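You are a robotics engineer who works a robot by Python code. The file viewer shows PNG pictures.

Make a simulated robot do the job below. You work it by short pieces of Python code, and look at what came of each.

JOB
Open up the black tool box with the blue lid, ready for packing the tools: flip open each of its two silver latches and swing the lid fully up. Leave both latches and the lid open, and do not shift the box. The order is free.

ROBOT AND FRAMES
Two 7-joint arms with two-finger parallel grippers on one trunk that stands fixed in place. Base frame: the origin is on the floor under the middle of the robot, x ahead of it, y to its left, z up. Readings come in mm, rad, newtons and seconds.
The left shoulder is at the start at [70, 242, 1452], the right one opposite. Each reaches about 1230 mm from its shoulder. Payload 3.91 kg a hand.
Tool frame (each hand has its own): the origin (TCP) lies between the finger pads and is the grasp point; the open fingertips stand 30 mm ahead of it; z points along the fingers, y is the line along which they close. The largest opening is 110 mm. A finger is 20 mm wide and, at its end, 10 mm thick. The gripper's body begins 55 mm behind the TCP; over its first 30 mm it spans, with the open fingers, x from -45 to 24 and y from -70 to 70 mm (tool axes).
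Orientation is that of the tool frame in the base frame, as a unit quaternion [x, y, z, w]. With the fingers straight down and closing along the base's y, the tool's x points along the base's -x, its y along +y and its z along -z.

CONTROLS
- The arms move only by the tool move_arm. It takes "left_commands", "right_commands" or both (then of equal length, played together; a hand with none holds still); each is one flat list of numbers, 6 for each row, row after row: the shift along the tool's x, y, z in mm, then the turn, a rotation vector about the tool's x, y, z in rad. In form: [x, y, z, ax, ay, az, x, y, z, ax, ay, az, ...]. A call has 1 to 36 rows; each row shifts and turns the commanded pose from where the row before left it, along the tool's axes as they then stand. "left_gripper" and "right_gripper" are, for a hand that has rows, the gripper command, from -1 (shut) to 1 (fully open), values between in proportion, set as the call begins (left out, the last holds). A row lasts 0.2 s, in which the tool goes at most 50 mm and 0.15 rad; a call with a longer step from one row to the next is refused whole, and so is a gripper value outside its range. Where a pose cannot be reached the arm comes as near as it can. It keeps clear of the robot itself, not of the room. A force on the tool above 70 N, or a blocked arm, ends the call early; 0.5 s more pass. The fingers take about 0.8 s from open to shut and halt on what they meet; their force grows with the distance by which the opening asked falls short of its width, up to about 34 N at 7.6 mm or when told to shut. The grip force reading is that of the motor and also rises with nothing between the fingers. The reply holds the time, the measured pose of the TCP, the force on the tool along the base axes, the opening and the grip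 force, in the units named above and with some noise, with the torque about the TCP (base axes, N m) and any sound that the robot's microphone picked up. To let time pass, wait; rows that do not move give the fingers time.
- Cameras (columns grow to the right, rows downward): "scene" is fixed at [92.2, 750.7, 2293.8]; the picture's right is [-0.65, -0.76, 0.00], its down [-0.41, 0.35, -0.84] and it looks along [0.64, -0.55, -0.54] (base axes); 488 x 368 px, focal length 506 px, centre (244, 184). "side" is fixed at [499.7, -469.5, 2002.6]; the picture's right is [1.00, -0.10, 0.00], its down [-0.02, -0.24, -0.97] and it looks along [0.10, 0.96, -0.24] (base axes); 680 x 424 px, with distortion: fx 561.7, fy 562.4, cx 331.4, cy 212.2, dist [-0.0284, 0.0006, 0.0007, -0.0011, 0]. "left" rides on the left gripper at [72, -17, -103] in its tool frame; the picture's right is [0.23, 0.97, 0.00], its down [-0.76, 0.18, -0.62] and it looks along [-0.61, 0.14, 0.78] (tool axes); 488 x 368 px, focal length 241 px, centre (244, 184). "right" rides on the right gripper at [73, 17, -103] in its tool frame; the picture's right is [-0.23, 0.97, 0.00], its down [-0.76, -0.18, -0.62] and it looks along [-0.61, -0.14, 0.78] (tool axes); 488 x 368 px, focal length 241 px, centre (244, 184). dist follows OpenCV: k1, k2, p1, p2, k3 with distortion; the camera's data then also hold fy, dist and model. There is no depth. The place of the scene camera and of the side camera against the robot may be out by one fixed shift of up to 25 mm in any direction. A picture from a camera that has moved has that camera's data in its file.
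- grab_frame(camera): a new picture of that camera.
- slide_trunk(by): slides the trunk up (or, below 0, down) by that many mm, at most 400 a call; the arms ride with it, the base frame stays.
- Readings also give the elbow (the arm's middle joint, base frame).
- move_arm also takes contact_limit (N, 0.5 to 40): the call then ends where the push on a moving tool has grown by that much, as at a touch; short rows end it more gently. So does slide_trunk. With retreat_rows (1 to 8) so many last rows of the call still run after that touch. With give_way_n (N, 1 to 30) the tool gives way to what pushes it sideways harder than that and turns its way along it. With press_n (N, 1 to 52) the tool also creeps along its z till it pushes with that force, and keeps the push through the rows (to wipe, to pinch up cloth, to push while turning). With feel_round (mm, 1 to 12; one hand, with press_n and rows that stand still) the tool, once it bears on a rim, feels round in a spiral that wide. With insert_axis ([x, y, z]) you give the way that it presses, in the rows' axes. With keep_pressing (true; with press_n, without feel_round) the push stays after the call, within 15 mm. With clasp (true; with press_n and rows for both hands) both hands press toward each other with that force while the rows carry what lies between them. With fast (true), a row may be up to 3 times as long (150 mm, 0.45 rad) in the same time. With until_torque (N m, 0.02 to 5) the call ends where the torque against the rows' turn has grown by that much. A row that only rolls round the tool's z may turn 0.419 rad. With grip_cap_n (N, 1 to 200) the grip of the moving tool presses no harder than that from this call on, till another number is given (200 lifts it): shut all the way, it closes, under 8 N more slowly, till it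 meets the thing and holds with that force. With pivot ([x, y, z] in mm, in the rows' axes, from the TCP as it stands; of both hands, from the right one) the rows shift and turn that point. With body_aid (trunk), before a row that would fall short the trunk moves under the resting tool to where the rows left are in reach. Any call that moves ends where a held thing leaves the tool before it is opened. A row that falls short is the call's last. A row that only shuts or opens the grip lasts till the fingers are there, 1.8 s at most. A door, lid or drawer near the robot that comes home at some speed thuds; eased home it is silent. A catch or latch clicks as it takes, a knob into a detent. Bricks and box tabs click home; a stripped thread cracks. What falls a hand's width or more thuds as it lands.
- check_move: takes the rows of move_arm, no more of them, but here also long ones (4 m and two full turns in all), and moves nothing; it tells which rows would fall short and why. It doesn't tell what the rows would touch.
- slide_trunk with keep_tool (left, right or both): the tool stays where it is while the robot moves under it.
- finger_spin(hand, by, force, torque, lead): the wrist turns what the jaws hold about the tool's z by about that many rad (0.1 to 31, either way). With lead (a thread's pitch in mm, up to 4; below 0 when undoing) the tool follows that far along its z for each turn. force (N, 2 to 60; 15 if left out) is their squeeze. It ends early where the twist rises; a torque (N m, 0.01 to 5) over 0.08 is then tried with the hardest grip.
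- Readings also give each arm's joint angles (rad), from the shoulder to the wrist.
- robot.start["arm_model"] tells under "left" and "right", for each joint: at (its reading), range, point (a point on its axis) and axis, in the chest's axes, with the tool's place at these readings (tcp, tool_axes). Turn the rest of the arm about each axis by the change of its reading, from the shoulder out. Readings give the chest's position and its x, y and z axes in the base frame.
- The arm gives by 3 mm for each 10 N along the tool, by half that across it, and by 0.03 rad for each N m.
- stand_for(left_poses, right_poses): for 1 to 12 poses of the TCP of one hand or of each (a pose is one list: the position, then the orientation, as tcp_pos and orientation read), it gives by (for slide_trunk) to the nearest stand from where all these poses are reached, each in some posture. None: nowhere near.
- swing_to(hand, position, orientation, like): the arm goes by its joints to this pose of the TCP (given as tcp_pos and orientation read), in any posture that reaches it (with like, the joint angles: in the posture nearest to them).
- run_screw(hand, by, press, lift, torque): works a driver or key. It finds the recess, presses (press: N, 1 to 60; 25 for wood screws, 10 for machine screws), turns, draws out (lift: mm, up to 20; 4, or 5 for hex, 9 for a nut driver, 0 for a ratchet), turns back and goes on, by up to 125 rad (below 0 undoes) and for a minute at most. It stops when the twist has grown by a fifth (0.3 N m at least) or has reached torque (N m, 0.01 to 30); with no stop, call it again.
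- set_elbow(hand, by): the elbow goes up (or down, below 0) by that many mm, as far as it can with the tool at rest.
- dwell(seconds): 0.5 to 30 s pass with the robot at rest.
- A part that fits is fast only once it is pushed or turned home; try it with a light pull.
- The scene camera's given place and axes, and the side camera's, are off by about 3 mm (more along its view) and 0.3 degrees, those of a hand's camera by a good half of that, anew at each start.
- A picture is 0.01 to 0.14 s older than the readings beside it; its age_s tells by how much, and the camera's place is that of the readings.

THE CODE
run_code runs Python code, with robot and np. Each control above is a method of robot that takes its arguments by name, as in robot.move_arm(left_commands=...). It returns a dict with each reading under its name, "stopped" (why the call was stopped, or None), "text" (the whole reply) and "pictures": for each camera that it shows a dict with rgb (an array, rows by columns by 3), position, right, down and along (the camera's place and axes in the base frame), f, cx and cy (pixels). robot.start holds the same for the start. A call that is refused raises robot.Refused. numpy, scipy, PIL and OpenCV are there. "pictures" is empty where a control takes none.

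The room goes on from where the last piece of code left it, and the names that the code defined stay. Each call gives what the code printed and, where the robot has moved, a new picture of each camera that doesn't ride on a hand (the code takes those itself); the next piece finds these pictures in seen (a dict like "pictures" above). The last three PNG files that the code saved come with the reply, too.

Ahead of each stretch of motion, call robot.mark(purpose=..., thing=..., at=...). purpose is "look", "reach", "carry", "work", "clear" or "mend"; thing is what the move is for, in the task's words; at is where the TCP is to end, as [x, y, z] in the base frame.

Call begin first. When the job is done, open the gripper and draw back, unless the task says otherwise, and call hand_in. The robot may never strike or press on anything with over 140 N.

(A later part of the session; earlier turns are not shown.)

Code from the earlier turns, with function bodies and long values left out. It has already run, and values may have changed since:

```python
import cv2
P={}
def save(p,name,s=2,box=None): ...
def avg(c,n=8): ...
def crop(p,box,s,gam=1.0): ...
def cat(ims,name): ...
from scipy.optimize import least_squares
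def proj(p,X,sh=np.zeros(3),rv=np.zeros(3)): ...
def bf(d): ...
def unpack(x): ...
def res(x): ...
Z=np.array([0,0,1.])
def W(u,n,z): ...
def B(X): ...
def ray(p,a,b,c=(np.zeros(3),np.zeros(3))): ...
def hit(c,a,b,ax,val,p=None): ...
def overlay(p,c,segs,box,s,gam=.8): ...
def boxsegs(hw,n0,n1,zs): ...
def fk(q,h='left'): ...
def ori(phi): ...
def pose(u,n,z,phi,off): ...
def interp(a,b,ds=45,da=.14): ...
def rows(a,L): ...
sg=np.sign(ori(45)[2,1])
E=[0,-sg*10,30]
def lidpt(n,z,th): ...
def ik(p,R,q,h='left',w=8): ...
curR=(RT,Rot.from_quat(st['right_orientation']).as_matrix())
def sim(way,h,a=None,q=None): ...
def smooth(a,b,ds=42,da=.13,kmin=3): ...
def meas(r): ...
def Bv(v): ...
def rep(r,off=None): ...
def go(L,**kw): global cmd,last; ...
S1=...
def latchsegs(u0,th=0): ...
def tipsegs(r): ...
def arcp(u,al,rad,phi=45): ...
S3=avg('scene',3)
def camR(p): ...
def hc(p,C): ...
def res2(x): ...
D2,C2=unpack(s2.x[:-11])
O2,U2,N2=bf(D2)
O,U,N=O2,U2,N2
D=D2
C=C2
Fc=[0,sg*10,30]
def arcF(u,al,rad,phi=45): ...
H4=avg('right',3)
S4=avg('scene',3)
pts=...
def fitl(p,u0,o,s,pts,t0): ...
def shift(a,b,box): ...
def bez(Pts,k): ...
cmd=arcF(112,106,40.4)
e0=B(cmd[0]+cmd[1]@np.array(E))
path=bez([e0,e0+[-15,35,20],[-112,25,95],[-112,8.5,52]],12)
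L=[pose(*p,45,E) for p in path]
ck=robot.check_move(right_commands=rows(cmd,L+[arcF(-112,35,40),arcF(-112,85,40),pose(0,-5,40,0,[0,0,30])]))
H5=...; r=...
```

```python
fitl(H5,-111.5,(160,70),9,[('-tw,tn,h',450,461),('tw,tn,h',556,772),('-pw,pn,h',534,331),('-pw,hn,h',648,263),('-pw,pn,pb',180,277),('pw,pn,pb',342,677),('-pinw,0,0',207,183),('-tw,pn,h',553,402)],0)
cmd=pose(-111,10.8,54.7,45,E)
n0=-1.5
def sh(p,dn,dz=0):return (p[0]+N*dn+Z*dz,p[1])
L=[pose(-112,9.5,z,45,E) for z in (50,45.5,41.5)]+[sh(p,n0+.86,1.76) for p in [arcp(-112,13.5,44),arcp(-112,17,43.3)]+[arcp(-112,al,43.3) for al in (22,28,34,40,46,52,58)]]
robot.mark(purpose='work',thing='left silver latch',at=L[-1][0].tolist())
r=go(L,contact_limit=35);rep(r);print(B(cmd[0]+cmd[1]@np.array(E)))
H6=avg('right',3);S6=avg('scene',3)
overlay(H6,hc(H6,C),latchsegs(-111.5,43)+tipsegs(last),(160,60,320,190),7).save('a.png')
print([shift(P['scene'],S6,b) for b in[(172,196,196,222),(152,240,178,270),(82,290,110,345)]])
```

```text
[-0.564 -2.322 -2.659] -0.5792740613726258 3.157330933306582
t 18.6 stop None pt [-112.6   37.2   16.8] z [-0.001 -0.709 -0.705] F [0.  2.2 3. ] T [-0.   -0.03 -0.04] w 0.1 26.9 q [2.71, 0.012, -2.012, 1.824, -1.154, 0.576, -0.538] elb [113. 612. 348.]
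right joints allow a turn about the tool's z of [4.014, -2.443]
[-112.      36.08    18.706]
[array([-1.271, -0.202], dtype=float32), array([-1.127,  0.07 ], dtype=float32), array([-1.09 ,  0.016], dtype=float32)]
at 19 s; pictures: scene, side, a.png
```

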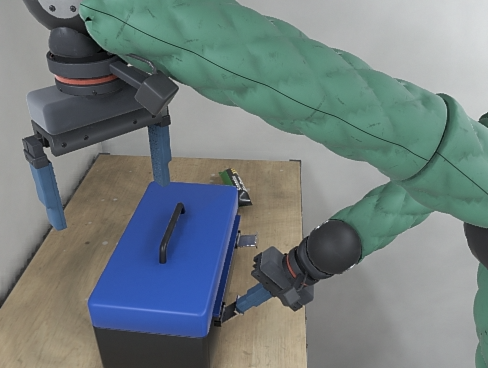

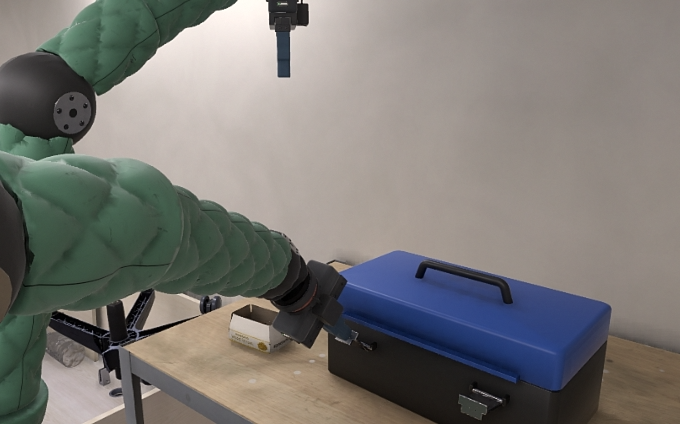

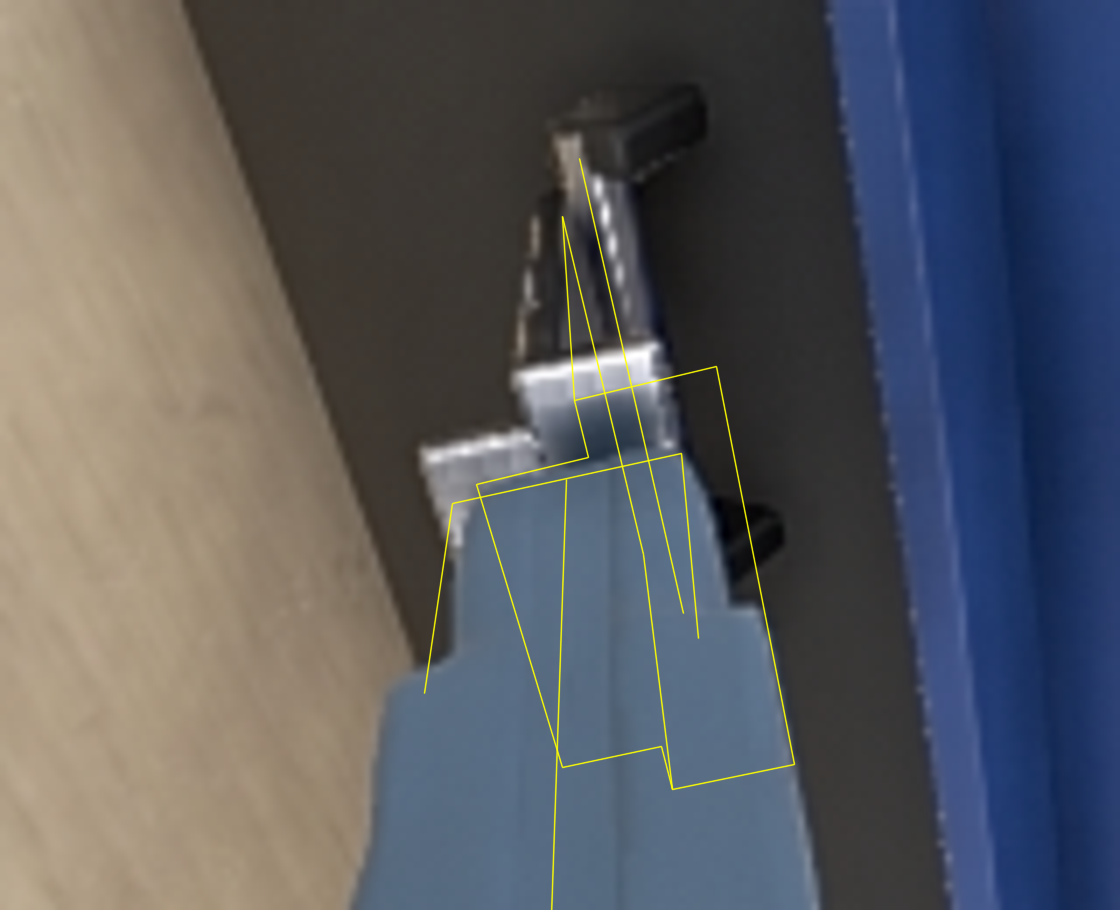

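```python
def hk(al,rad=43.4):return np.array([rad*np.sin(np.radians(al)),rad*np.cos(np.radians(al))])
c0=cmd
L=[sh(c0,*(hk(al,43.7)-hk(37))) for al in (43.5,50,56.5,63,68,72,74.5,76.5,78,79.5)]
robot.mark(purpose='work',thing='left silver latch',at=L[-1][0].tolist())
r=go(L,contact_limit=6);rep(r,Fc)
H7=avg('right',3);S7=avg('scene',3);D7=avg('side',3)
overlay(H7,hc(H7,C),latchsegs(-111.5,85),(160,40,350,190),6).save('a.png');crop(S7,(190,200,300,345),7,.8).save('b.png');crop(D7,(310,290,530,424),5,.7).save('c.png')
print([shift(P['scene'],S7,b) for b in[(172,196,196,222),(152,240,178,270),(82,290,110,345)]])
```

```text
t 21.1 stop None pt [-113.4   39.2    5.1] z [-0.005 -0.708 -0.706] F [-0.4 -0.3 -0.1] T [-0.01 -0.01 -0.01] w 0.1 26.6 q [2.702, 0.026, -2.009, 1.892, -1.26, 0.562, -0.428] elb [122. 611. 346.]
right joints allow a turn about the tool's z of [4.014, -2.618]
[array([-1.289, -0.163], dtype=float32), array([-1.186,  0.084], dtype=float32), array([-1.1  , -0.006], dtype=float32)]
at 21 s; pictures: scene, side, a.png, b.png, c.png
```

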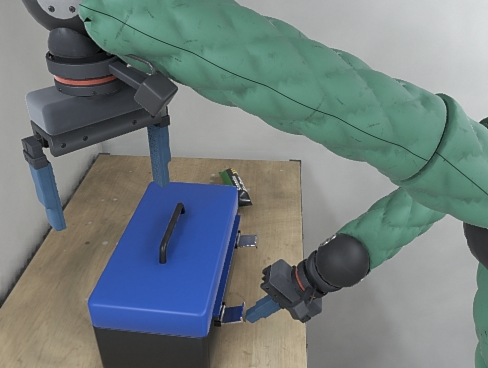

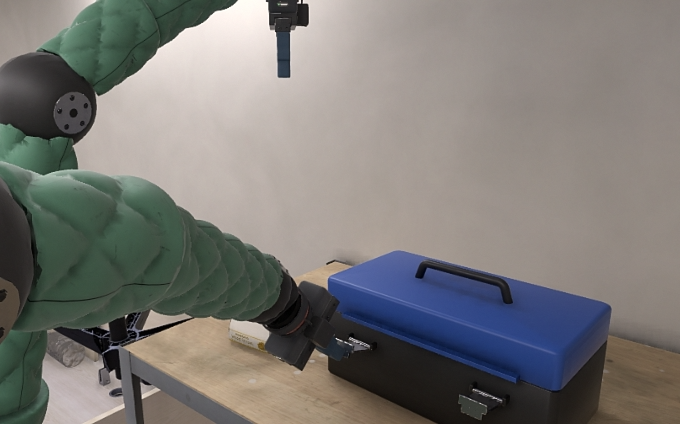

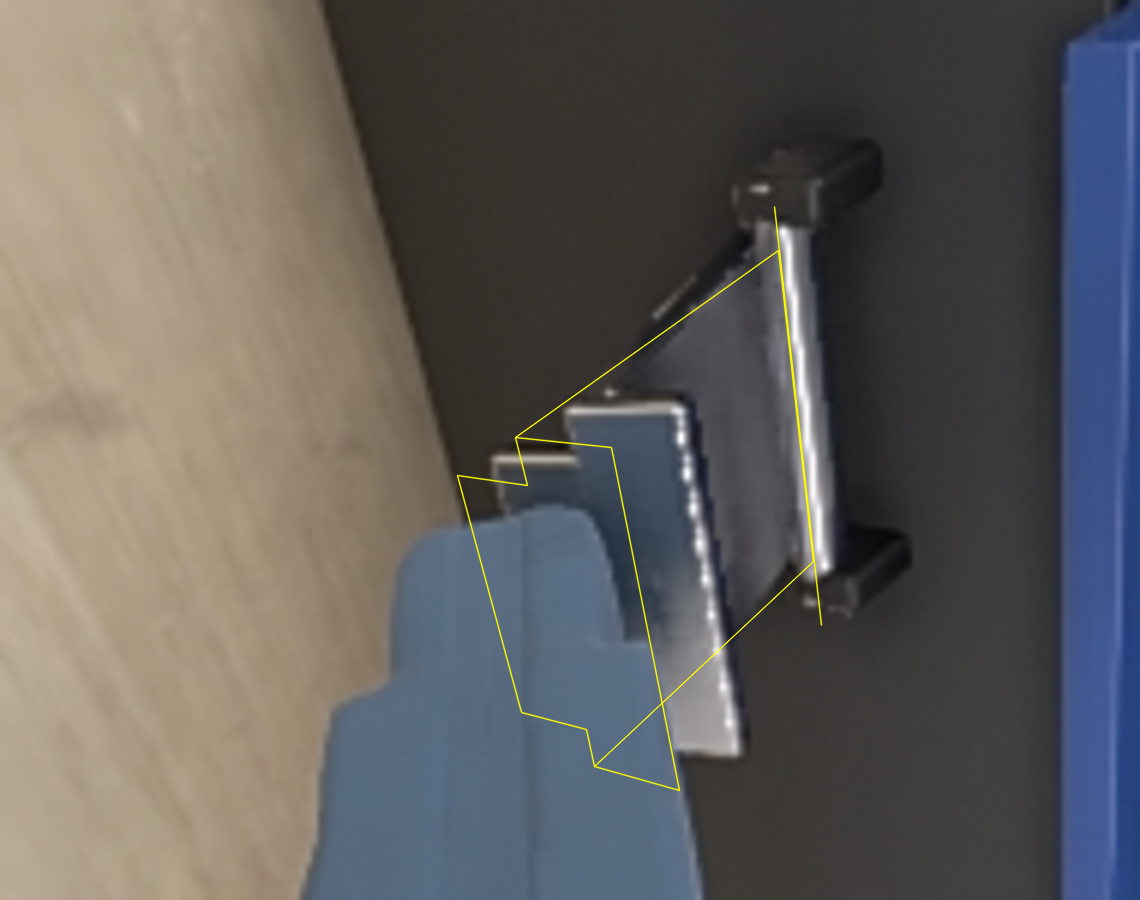

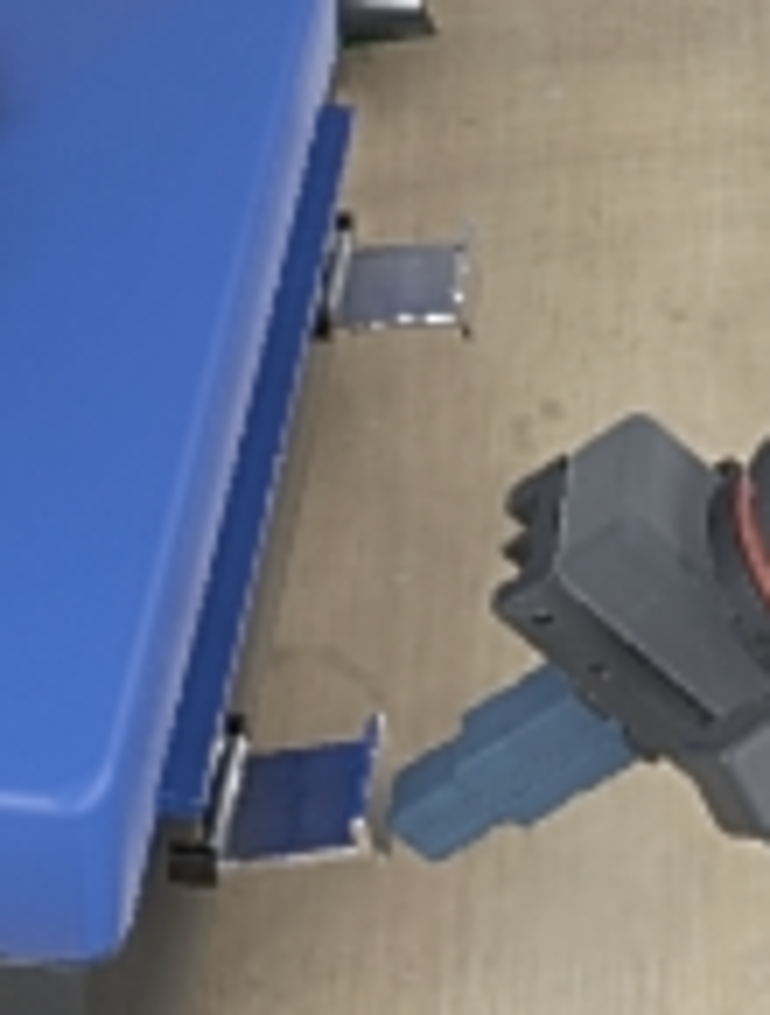

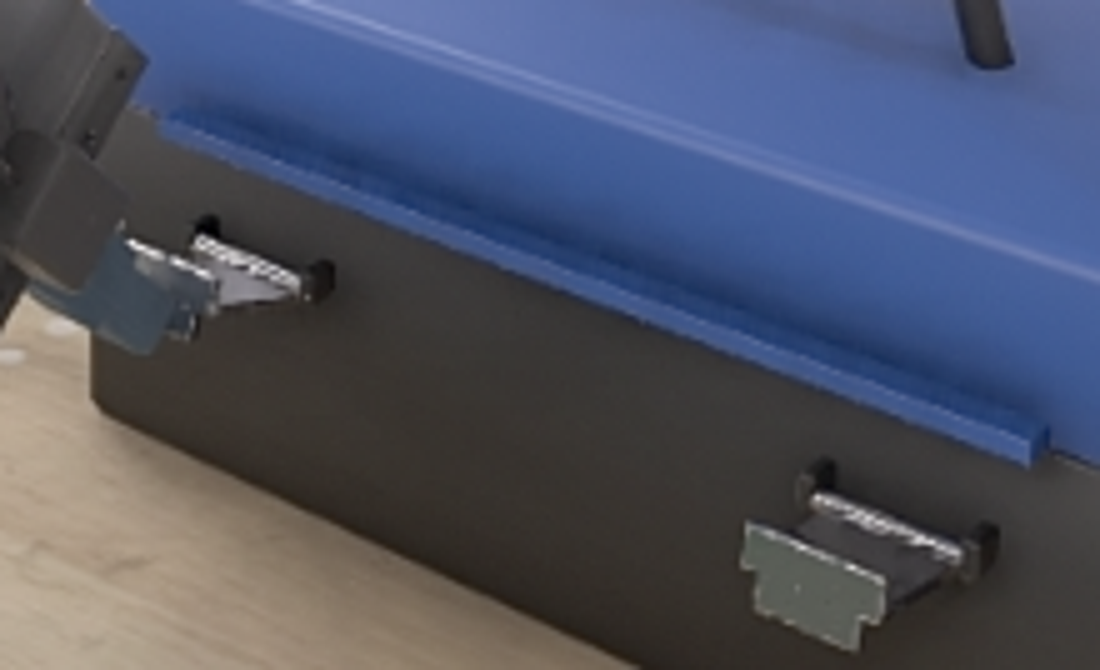

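```python
fitl(H7,-111.5,(160,40),6,[('-tw,tn,h',495,459),('-pw,pn,h',567,412),('-pw,hn,h',680,408),('pw,hn,h',738,755),('-tw,pn,h',577,462),('-pw,0,0',785,226),('pw,0,0',818,573)],1.3)
e0=B(meas(last)[0]+meas(last)[1]@np.array(E));cmd=pose(*e0,45,E)
pv=np.array([-2.8,-1.2])
L=[pose(*p,45,E) for p in bez([e0,[-112,57,22],[-112,36,38],[-112,23,20]],5)]
robot.mark(purpose='mend',thing='left silver latch',at=L[-1][0].tolist())
r=go(L);rep(r)
L=[pose(-112,*(pv+hk(al,rad)),45,E) for al,rad in [(60,29),(69,28.5),(77,28.5)]+[(a,29) for a in np.arange(82,126,4.)]]
robot.mark(purpose='work',thing='left silver latch',at=L[-1][0].tolist())
r=go(L,contact_limit=7);rep(r)
H8=avg('right',3);S8=avg('scene',3);D8=avg('side',3)
crop(H8,(160,40,350,190),6,.8).save('a.png');crop(S8,(190,200,300,355),7,.8).save('b.png');crop(D8,(310,290,530,424),5,.7).save('c.png')
print([shift(P['scene'],S8,b) for b in[(172,196,196,222),(152,240,178,270),(82,290,110,345)]])
```

```text
[-2.672 -1.315 -0.363] 76.61557043816778 2.52510337741856
t 22.5 stop None pt [-110.    22.1   20.2] z [-0.005 -0.708 -0.706] F [ 0.3 -0.2  0.6] T [-0.01  0.02 -0.01] w 0.1 26.5 q [2.651, 0.023, -1.967, 1.794, -1.213, 0.635, -0.524] elb [136. 593. 336.]
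right joints allow a turn about the tool's z of [4.189, -2.443]
t 24.7 stop stopped in row 8 (right hand): the force on the tool changed by as much as was asked; the commanded pose now lies on the row's line, as far along as the tool got pt [-111.4   25.1    0.9] z [-0.001 -0.707 -0.707] F [-1.5 -2.4  2.3] T [0.03 0.01 0.02] w 0.1 26.2 q [2.667, 0.007, -2.002, 1.822, -1.236, 0.585, -0.483] elb [127. 595. 335.]
right joints allow a turn about the tool's z of [4.189, -2.443]
stopped in row 8 (right hand) the force on the tool changed by as much as was asked; the commanded pose now lies on the row's line, as far along as the tool got
[array([-1.289, -0.177], dtype=float32), array([-1.162,  0.024], dtype=float32), array([-1.1  , -0.007], dtype=float32)]
at 25 s; pictures: scene, side, a.png, b.png, c.png
```

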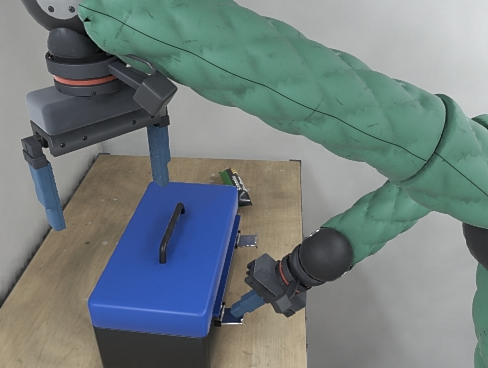

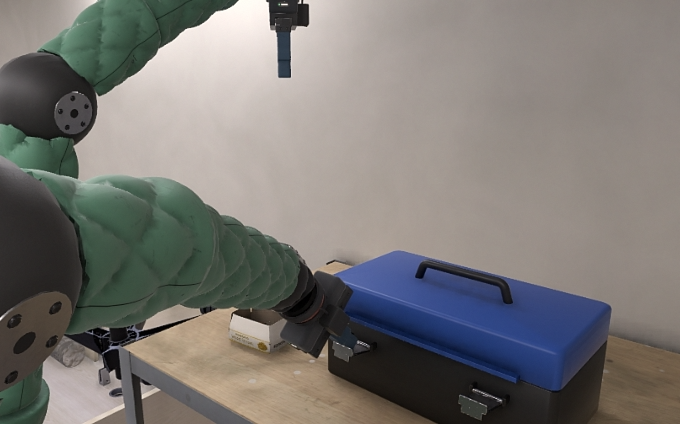

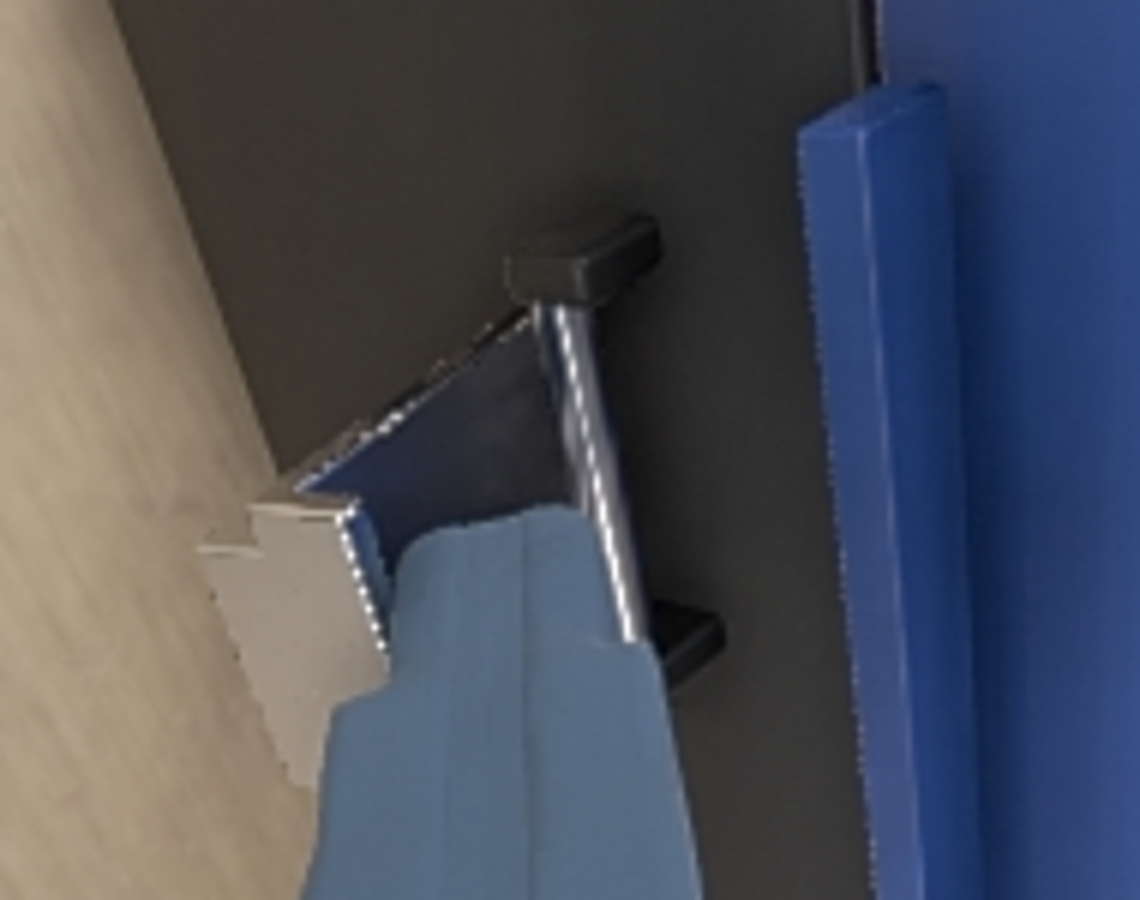

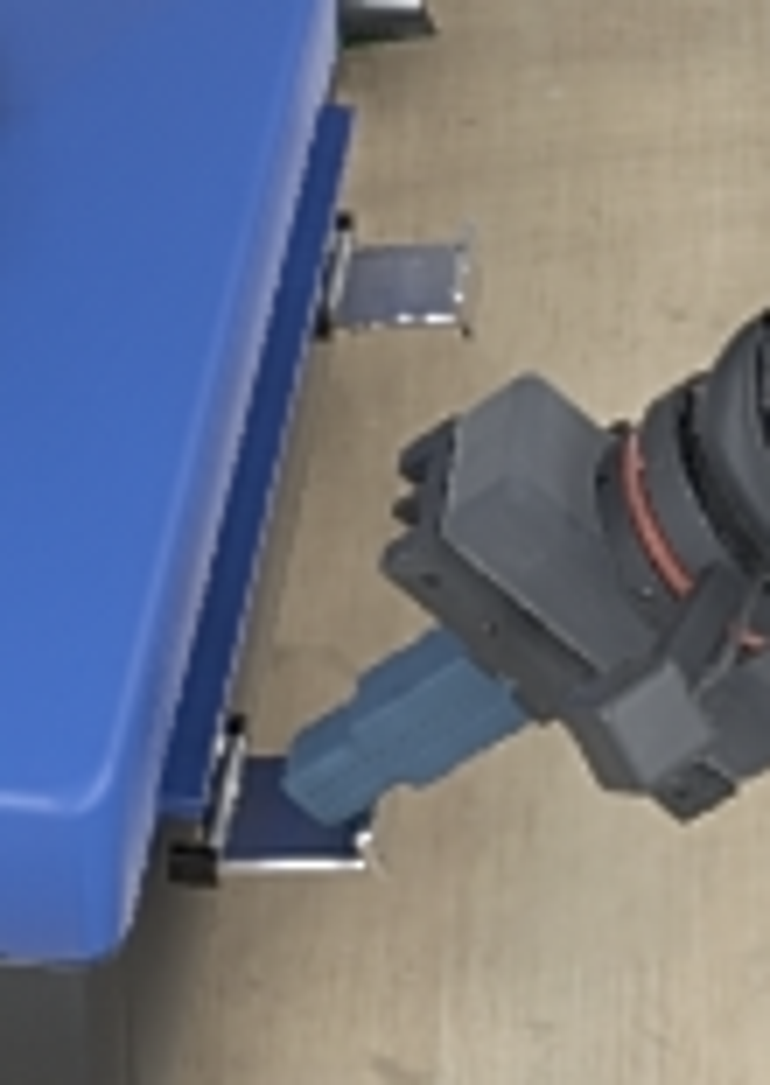

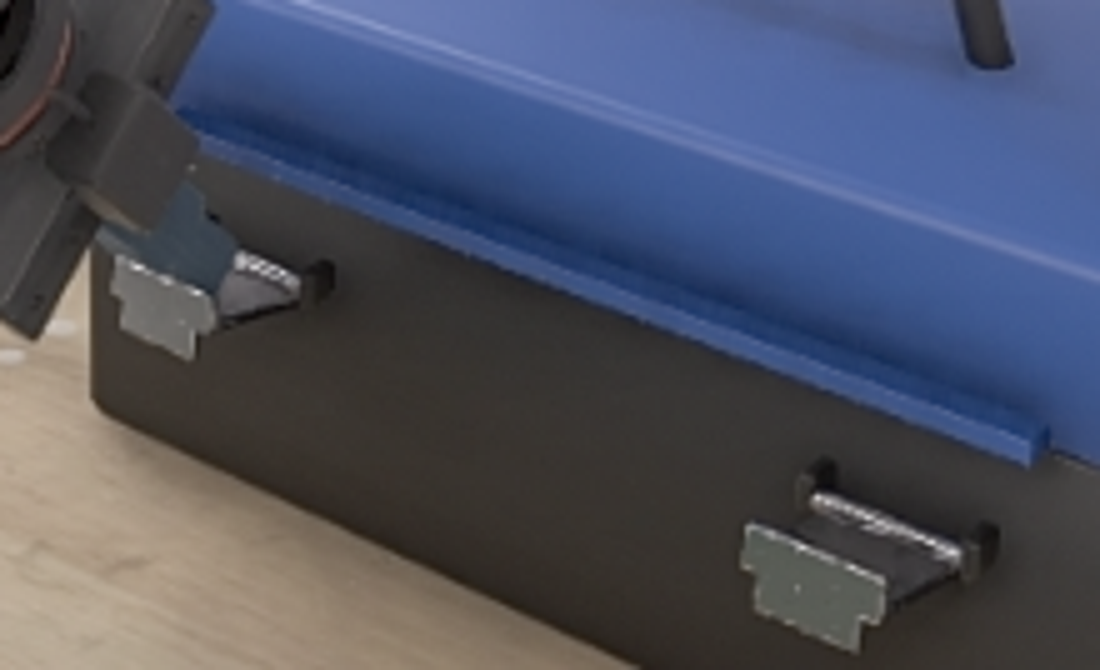

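```python
fitl(H8,-111.5,(160,40),6,[('-tw,tn,h',199,549),('-pw,pn,h',251,507),('-pw,hn,h',340,517),('-tw,pn,h',262,555),('tw,tn,h',293,783),('-pw,0,0',562,306)],1.5)
O=O2-2.5*N-1.0*Z
HG=np.array([-222.,32.])
def lidpt(n,z,th):
    t=np.radians(th);a,b=n-HG[0],z-HG[1];return HG[0]+a*np.cos(t)-b*np.sin(t),HG[1]+a*np.sin(t)+b*np.cos(t)
cmd=meas(last)
for u in(0,30,60):
    wy=[pose(-105,25,30,45,E),pose(u,15,25,0,[0,-15,30]),pose(u,-9.5,25,0,[0,-15,30])]+[pose(u,*lidpt(-8.3,35.3,th),ph,[0,0,14]) for th,ph in[(30,0),(55,5),(80,15),(100,22),(105,24),(110,26),(115,28),(120,32)]]
    print(u,robot.check_move(right_commands=rows(cmd,wy))['text'])
```

```text
[-2.719 -2.387  0.615] 83.56838394968689 1.359358993125339
0 right hand would fall short: row 9, 10, 11 (row 9: the arm would meet the robot's body; short by 9.0 mm and 0.017 rad; no clear posture reaches the last pose from here; with body_aid the robot looks for a place from which the rows are in reach)
30 right hand would fall short: row 9, 10, 11 (row 9: the arm would meet the robot's body; short by 4.0 mm and 0.0 rad; no clear posture reaches the last pose from here; with body_aid the robot looks for a place from which the rows are in reach)
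60 right hand would fall short: row 10, 11 (row 10: joint 2 at its end (1 is at the shoulder); short by 17.0 mm and 0.035 rad; no clear posture reaches the last pose from here; with body_aid the robot looks for a place from which the rows are in reach)
at 25 s; pictures: scene, side
```

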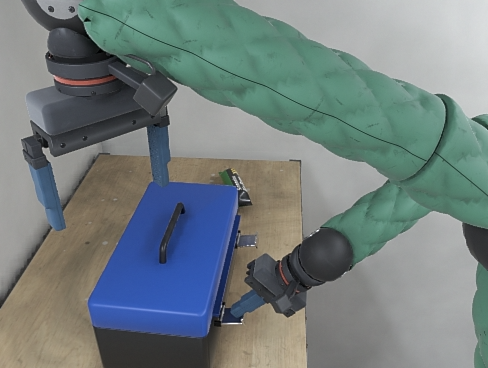

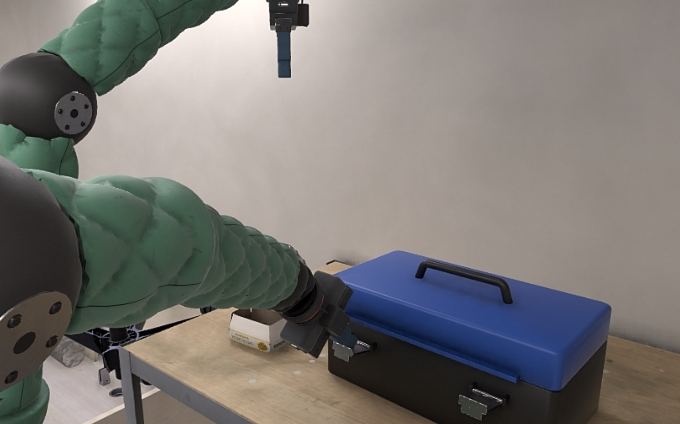

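```python
TIP=[0,0,30]
t0=B(cmd[0]+cmd[1]@np.array(TIP));print(t0)
path=bez([np.r_[t0,45],np.r_[t0+[0,5,45],40],[10,40,48,5],[45,18,39,0]],10)
L=[pose(*p,TIP) for p in path]
ck=robot.check_move(right_commands=rows(cmd,L));print(ck['text'],np.array(path).round())
if ck['text'].startswith('every'):
    robot.mark(purpose='reach',thing='blue lid',at=pose(45,-9,39,0,TIP)[0].tolist())
    r=go(L);rep(r,TIP)
    H9=avg('right',3);D9=avg('side',3)
    def lipsegs(th,us=(-149.7,149.7),pr=[(-1.2,32.3),(-1.2,38.4),(-12.7,38.4)]):return [(W(us[0],*lidpt(n,z,th)),W(us[1],*lidpt(n,z,th))) for n,z in pr]
    overlay(H9,hc(H9,C),lipsegs(0,(0,149.7))+latchsegs(111.5,85)+tipsegs(last),(130,40,350,230),5).save('a.png');crop(D9,(310,240,630,424),4,.7).save('c.png')
```

```text
[-111.393   20.524    9.016]
every row is in reach [[-111.   21.   13.   45.]
 [-108.   22.   21.   43.]
 [ -96.   25.   32.   38.]
 [ -75.   27.   40.   31.]
 [ -46.   29.   44.   22.]
 [ -15.   30.   45.   14.]
 [  12.   28.   44.    7.]
 [  32.   24.   42.    2.]
 [  42.   20.   40.    0.]
 [  45.   18.   39.    0.]]
Traceback (most recent call last):
  File "code20", line 9, in <module>
    r=go(L);rep(r,TIP)
  File "code8", line 17, in go
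    last=robot.move_arm(right_commands=rows(cmd,L),**kw)
Refused: row 5 steps farther than a row can; nothing moved
at 25 s; pictures: scene, side
```

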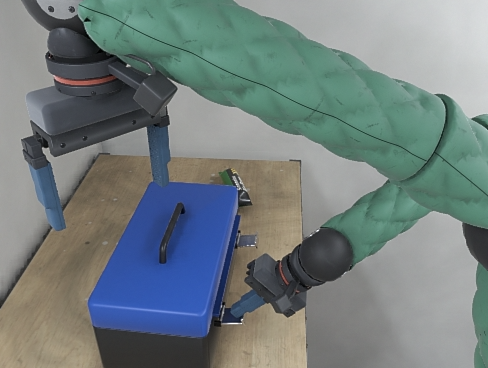

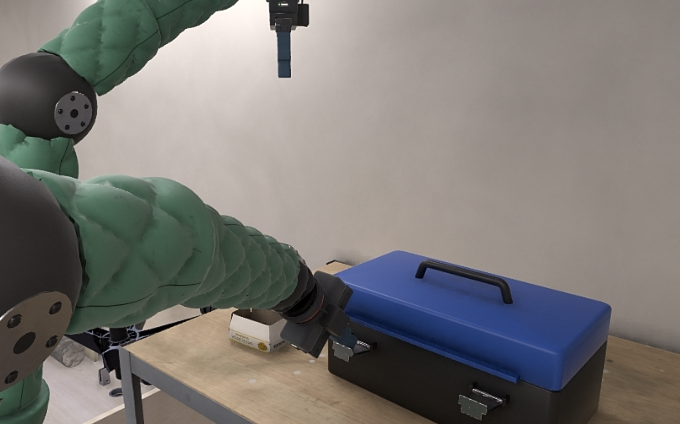

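```python
path=bez([np.r_[t0,45],np.r_[t0+[0,5,45],40],[10,40,48,5],[45,18,39,0]],12)
L=[pose(*p,TIP) for p in path]
robot.mark(purpose='reach',thing='blue lid',at=pose(45,-9,39,0,TIP)[0].tolist())
r=go(L);rep(r,TIP)
H9=avg('right',3);D9=avg('side',3)
def lipsegs(th,us=(-149.7,149.7),pr=[(-1.2,32.3),(-1.2,38.4),(-12.7,38.4)]):return [(W(us[0],*lidpt(n,z,th)),W(us[1],*lidpt(n,z,th))) for n,z in pr]
overlay(H9,hc(H9,C),lipsegs(0,(0,149.7))+latchsegs(111.5,85)+tipsegs(last),(130,40,350,230),5).save('a.png');crop(D9,(310,240,630,424),4,.7).save('c.png')
```

```text
t 28.3 stop None pt [49.4 15.2 37.1] z [ 0.001 -1.     0.001] F [0.2 1.3 0.3] T [-0.04 -0.01  0.01] w 0.1 26.8 q [2.126, 0.382, -1.761, 2.077, -2.857, 0.885, 0.276] elb [393. 593. 132.]
right joints allow a turn about the tool's z of [4.014, -3.316]
at 28 s; pictures: scene, side, a.png, c.png
```

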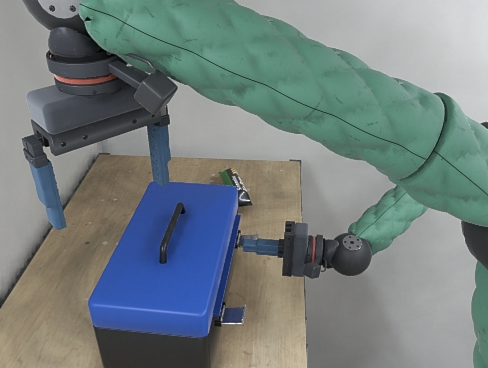

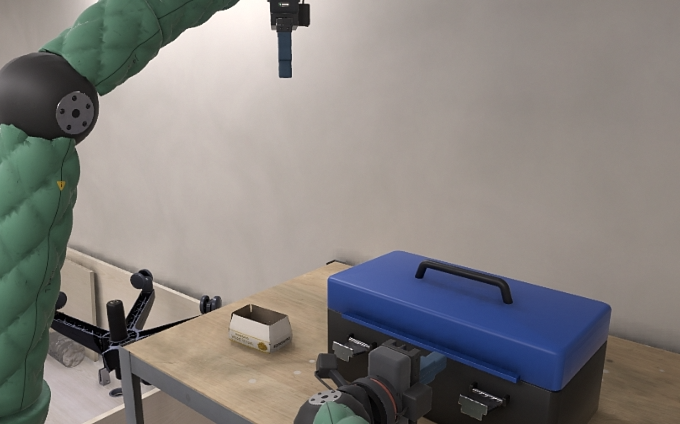

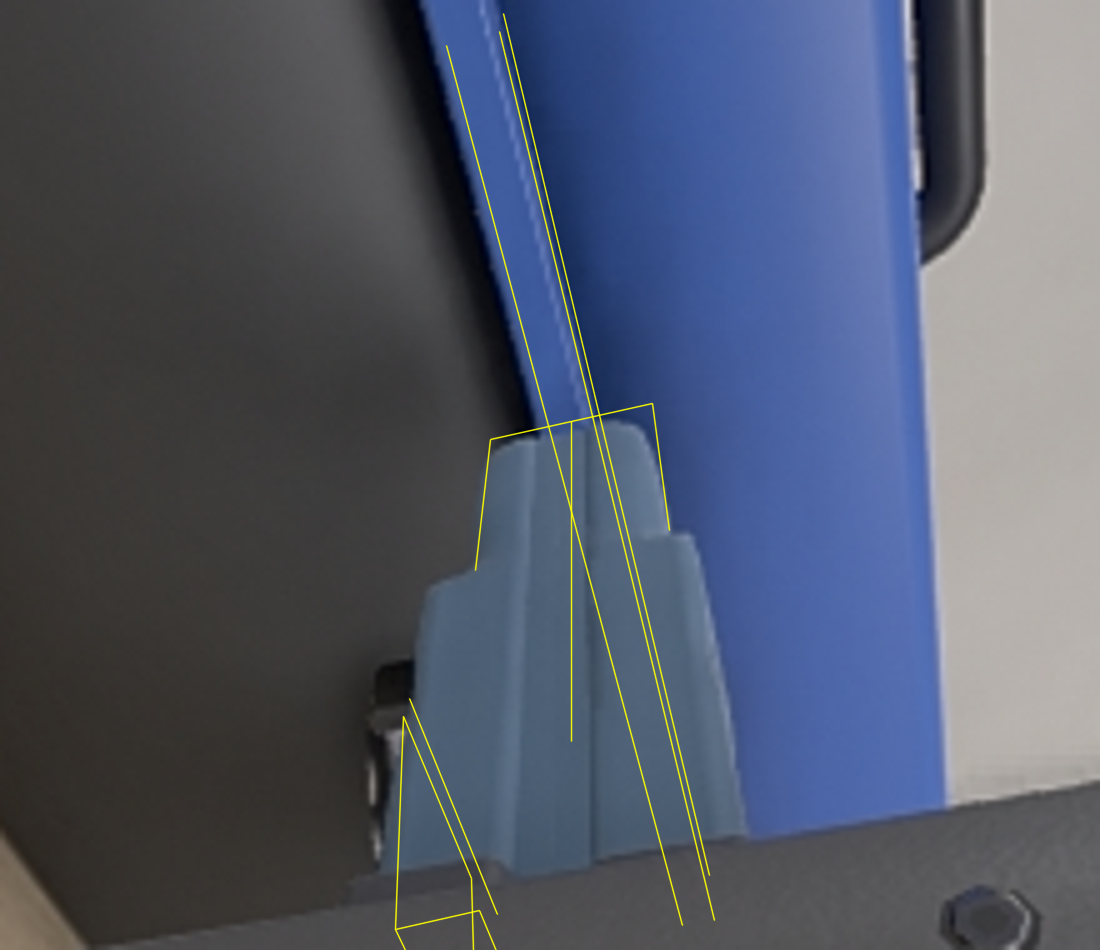

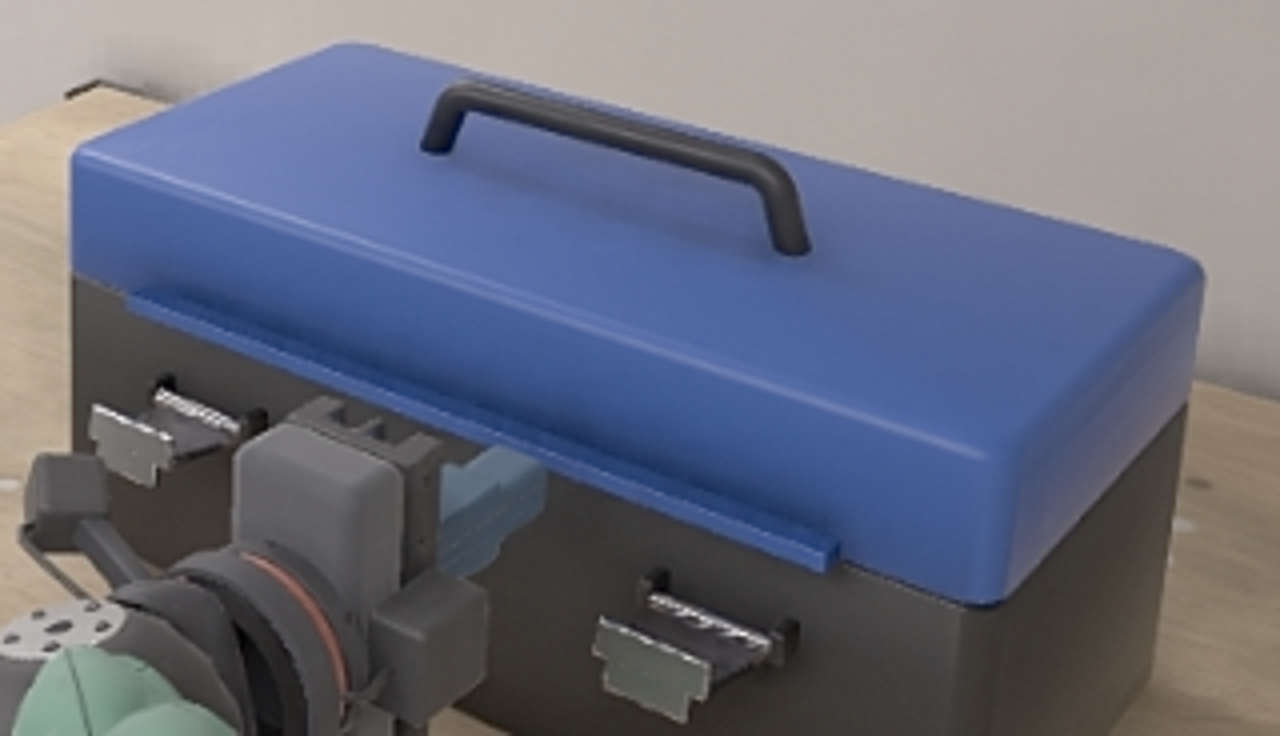

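```python
g=robot.grab_frame(camera='right');print(list(g.keys()))
def now():
    g=robot.grab_frame(camera='right')
    if 'right_tcp_pos' in g:return meas(g)
    p=g['pictures']['right'];R=camR(p)@camR(P['right']).T@curR[1]
    return p['position']-R@curR[1].T@(P['right']['position']-curR[0]),R
for i in range(3):
    m=now();print(B(m[0]+m[1]@np.array(TIP)),Bv(m[1][:,2]))
print(B(H9['position']))
u=47
wy=[pose(u,-9.5,25,0,[0,-15,30])]+[pose(u,*lidpt(-8.3,35.3,th),ph,[0,0,14]) for th,ph in[(15,0),(30,0),(55,5),(80,15),(100,22),(105,24),(110,26),(115,28)]]
print(u,robot.check_move(right_commands=rows(cmd,wy))['text'])
```

```text
['stopped', 'text', 'taken', 'pictures']
[49.935 19.228 33.478] [ 0.002 -1.     0.   ]
[49.935 19.228 33.478] [ 0.002 -1.     0.   ]
[49.935 19.228 33.478] [ 0.002 -1.     0.   ]
[-24.195 149.905  51.419]
47 right hand would fall short: row 9 (row 9: the arm would meet the robot's body; short by 18.0 mm and 0.035 rad; no clear posture reaches the last pose from here; with body_aid the robot looks for a place from which the rows are in reach)
at 28 s; pictures: scene, side
```

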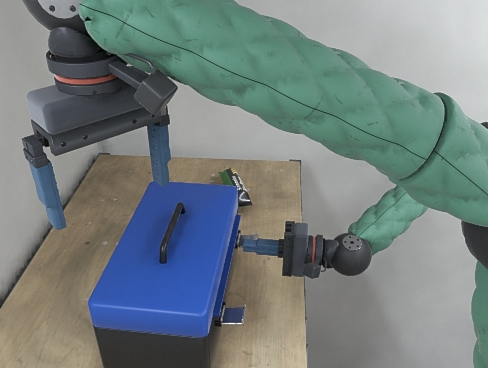

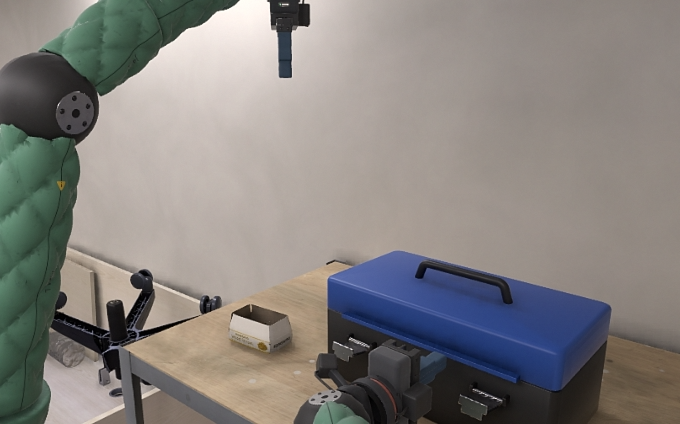

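```python
cmd=pose(49,16.3,35.7,0,TIP);u=49
L=[pose(u,n,z,0,TIP) for n,z in[(13.5,36.5),(10,37.5),(6.5,38.5),(3,39.5),(-1,40),(-5,40.5),(-8,41),(-9.5,42)]]
robot.mark(purpose='reach',thing='blue lid',at=L[-1][0].tolist())
r=go(L,right_gripper=2*32/110-1,contact_limit=4);rep(r,TIP)
H10=avg('right',3);D10=avg('side',3);S10=avg('scene',3)
print(B(H10['position'])+[73,-133,-17])
overlay(H10,hc(H10,C),lipsegs(0,(0,149.7)),(130,40,350,230),5).save('a.png');crop(S10,(200,205,300,295),10,.8).save('b.png');crop(D10,(390,320,500,400),10,.7).save('c.png')
```

```text
t 30.9 stop None pt [44.9 -7.8 42.7] z [ 0.002 -1.    -0.001] F [-0.4  0.   0.4] T [ 0.02 -0.04 -0.02] w 31.9 0.0 q [2.114, 0.351, -1.752, 2.018, -2.848, 0.862, 0.258] elb [384. 577. 128.]
right joints allow a turn about the tool's z of [4.014, -3.316]
[45.63  -7.708 41.619]
at 31 s; pictures: scene, side, a.png, b.png, c.png
```

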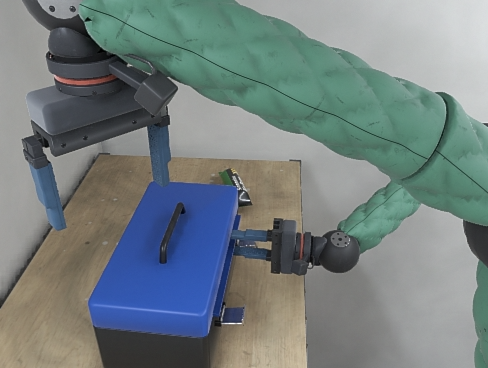

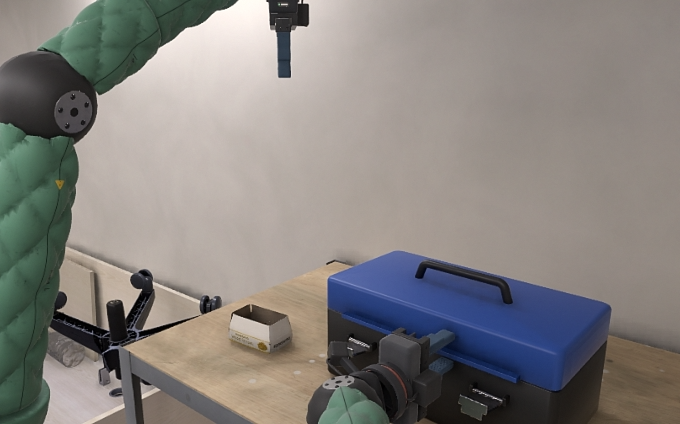

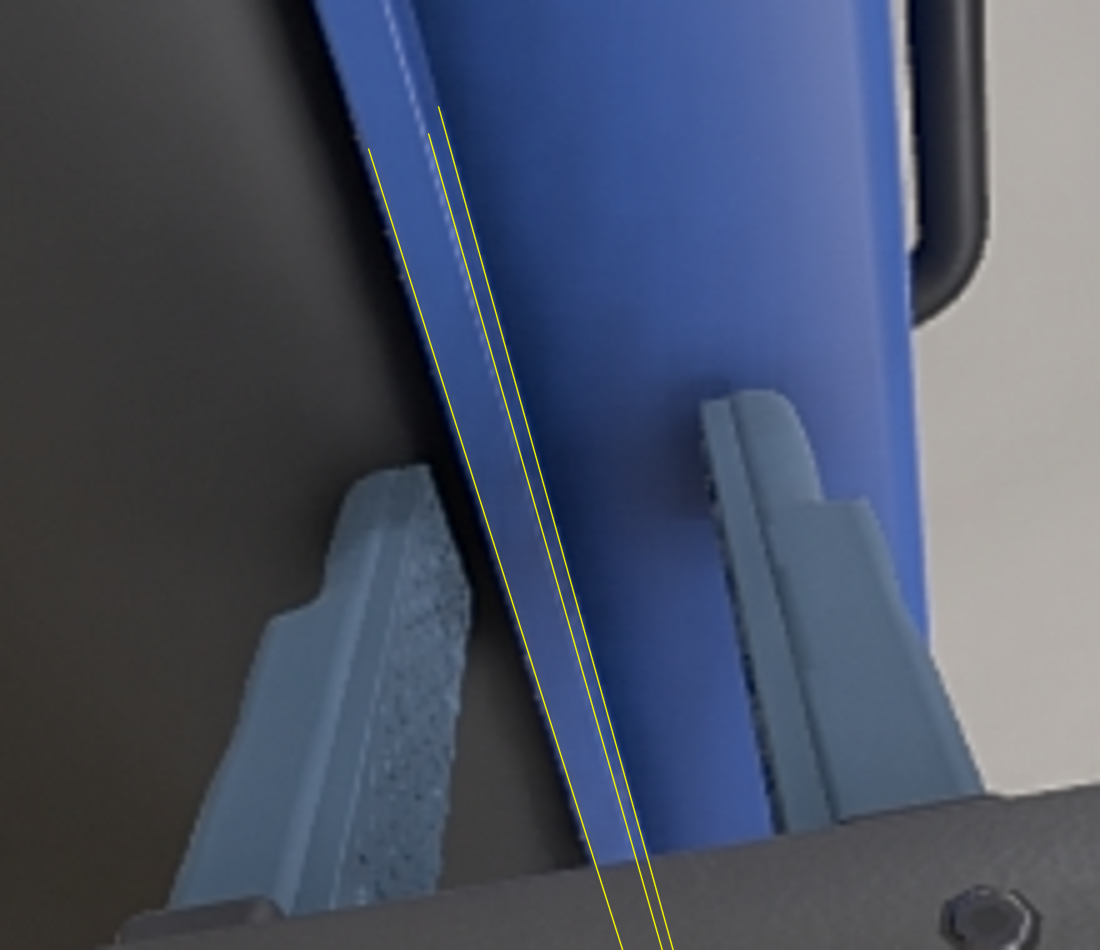

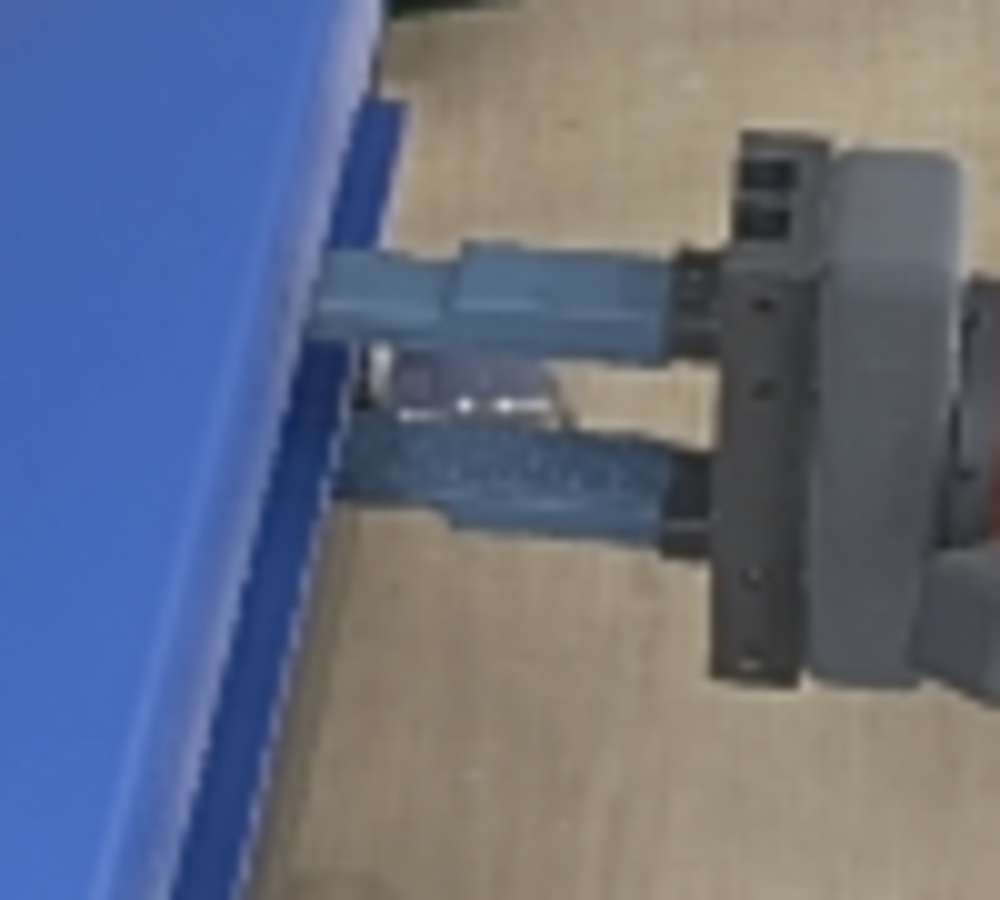

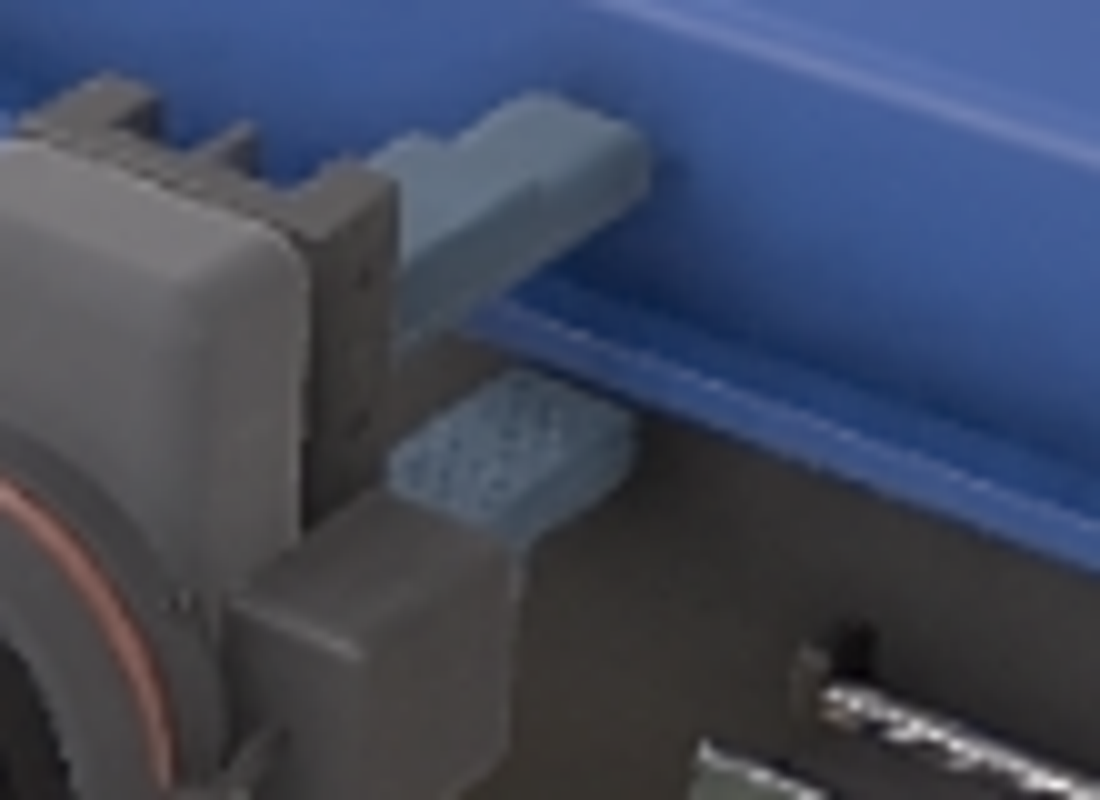

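```python
u=45.2;cmd=pose(u,-7.8,42.2,0,TIP);TL=[0,-16,30]
L=[pose(u,-9.3,29,0,TL)]+[pose(u,*lidpt(-9.7,32,th),0,TL) for th in(0.3,1.5,2.8)]
L2=[pose(u,*lidpt(-9.7-2.5*th/35,32,th),0,TL) for th in(5,8.5,13,18,23,27.5,31,33.7,35)]
robot.mark(purpose='work',thing='blue lid',at=L2[-1][0].tolist())
r=go(L,contact_limit=14);rep(r,TL)
if not r['stopped'] and np.linalg.norm(r['right_force'])<7:
    r=go(L2);rep(r,TL)
H11=avg('right',3);D11=avg('side',4);S11=avg('scene',4)
def lidsegs(th):
    S=lipsegs(th)
    for uu in(-197,197):
        c=[W(uu,*lidpt(n,z,th)) for n,z in[(-12.7,32),(-12.7,86),(-222,86),(-222,32),(-12.7,32)]];S+=list(zip(c,c[1:]))
    return S
overlay(H11,hc(H11,C),lipsegs(35,(0,149.7)),(130,40,350,230),5).save('a.png');overlay(S11,C['scene'],lidsegs(35),(30,120,300,368),4).save('b.png');overlay(D11,C['side'],lidsegs(35),(300,150,680,424),3).save('c.png')
```

```text
t 32.2 stop None pt [45.3 -9.2 41.4] z [ 0.001 -1.    -0.002] F [ 0.5 -1.9 -3.3] T [-0.05  0.01 -0.03] w 32.3 2.0 q [2.143, 0.347, -1.752, 2.004, -2.815, 0.846, 0.253] elb [378. 582. 142.]
right joints allow a turn about the tool's z of [4.189, -3.316]
t 34.5 stop None pt [ 45.3 -48.  156.9] z [ 0.001 -1.    -0.002] F [ 0.4  1.7 -1.4] T [-0.08  0.01  0.01] w 32.3 0.5 q [2.276, 0.291, -1.747, 1.805, -2.599, 0.695, 0.152] elb [334. 588. 200.]
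right joints allow a turn about the tool's z of [4.189, -3.84]
at 34 s; pictures: scene, side, a.png, b.png, c.png
```

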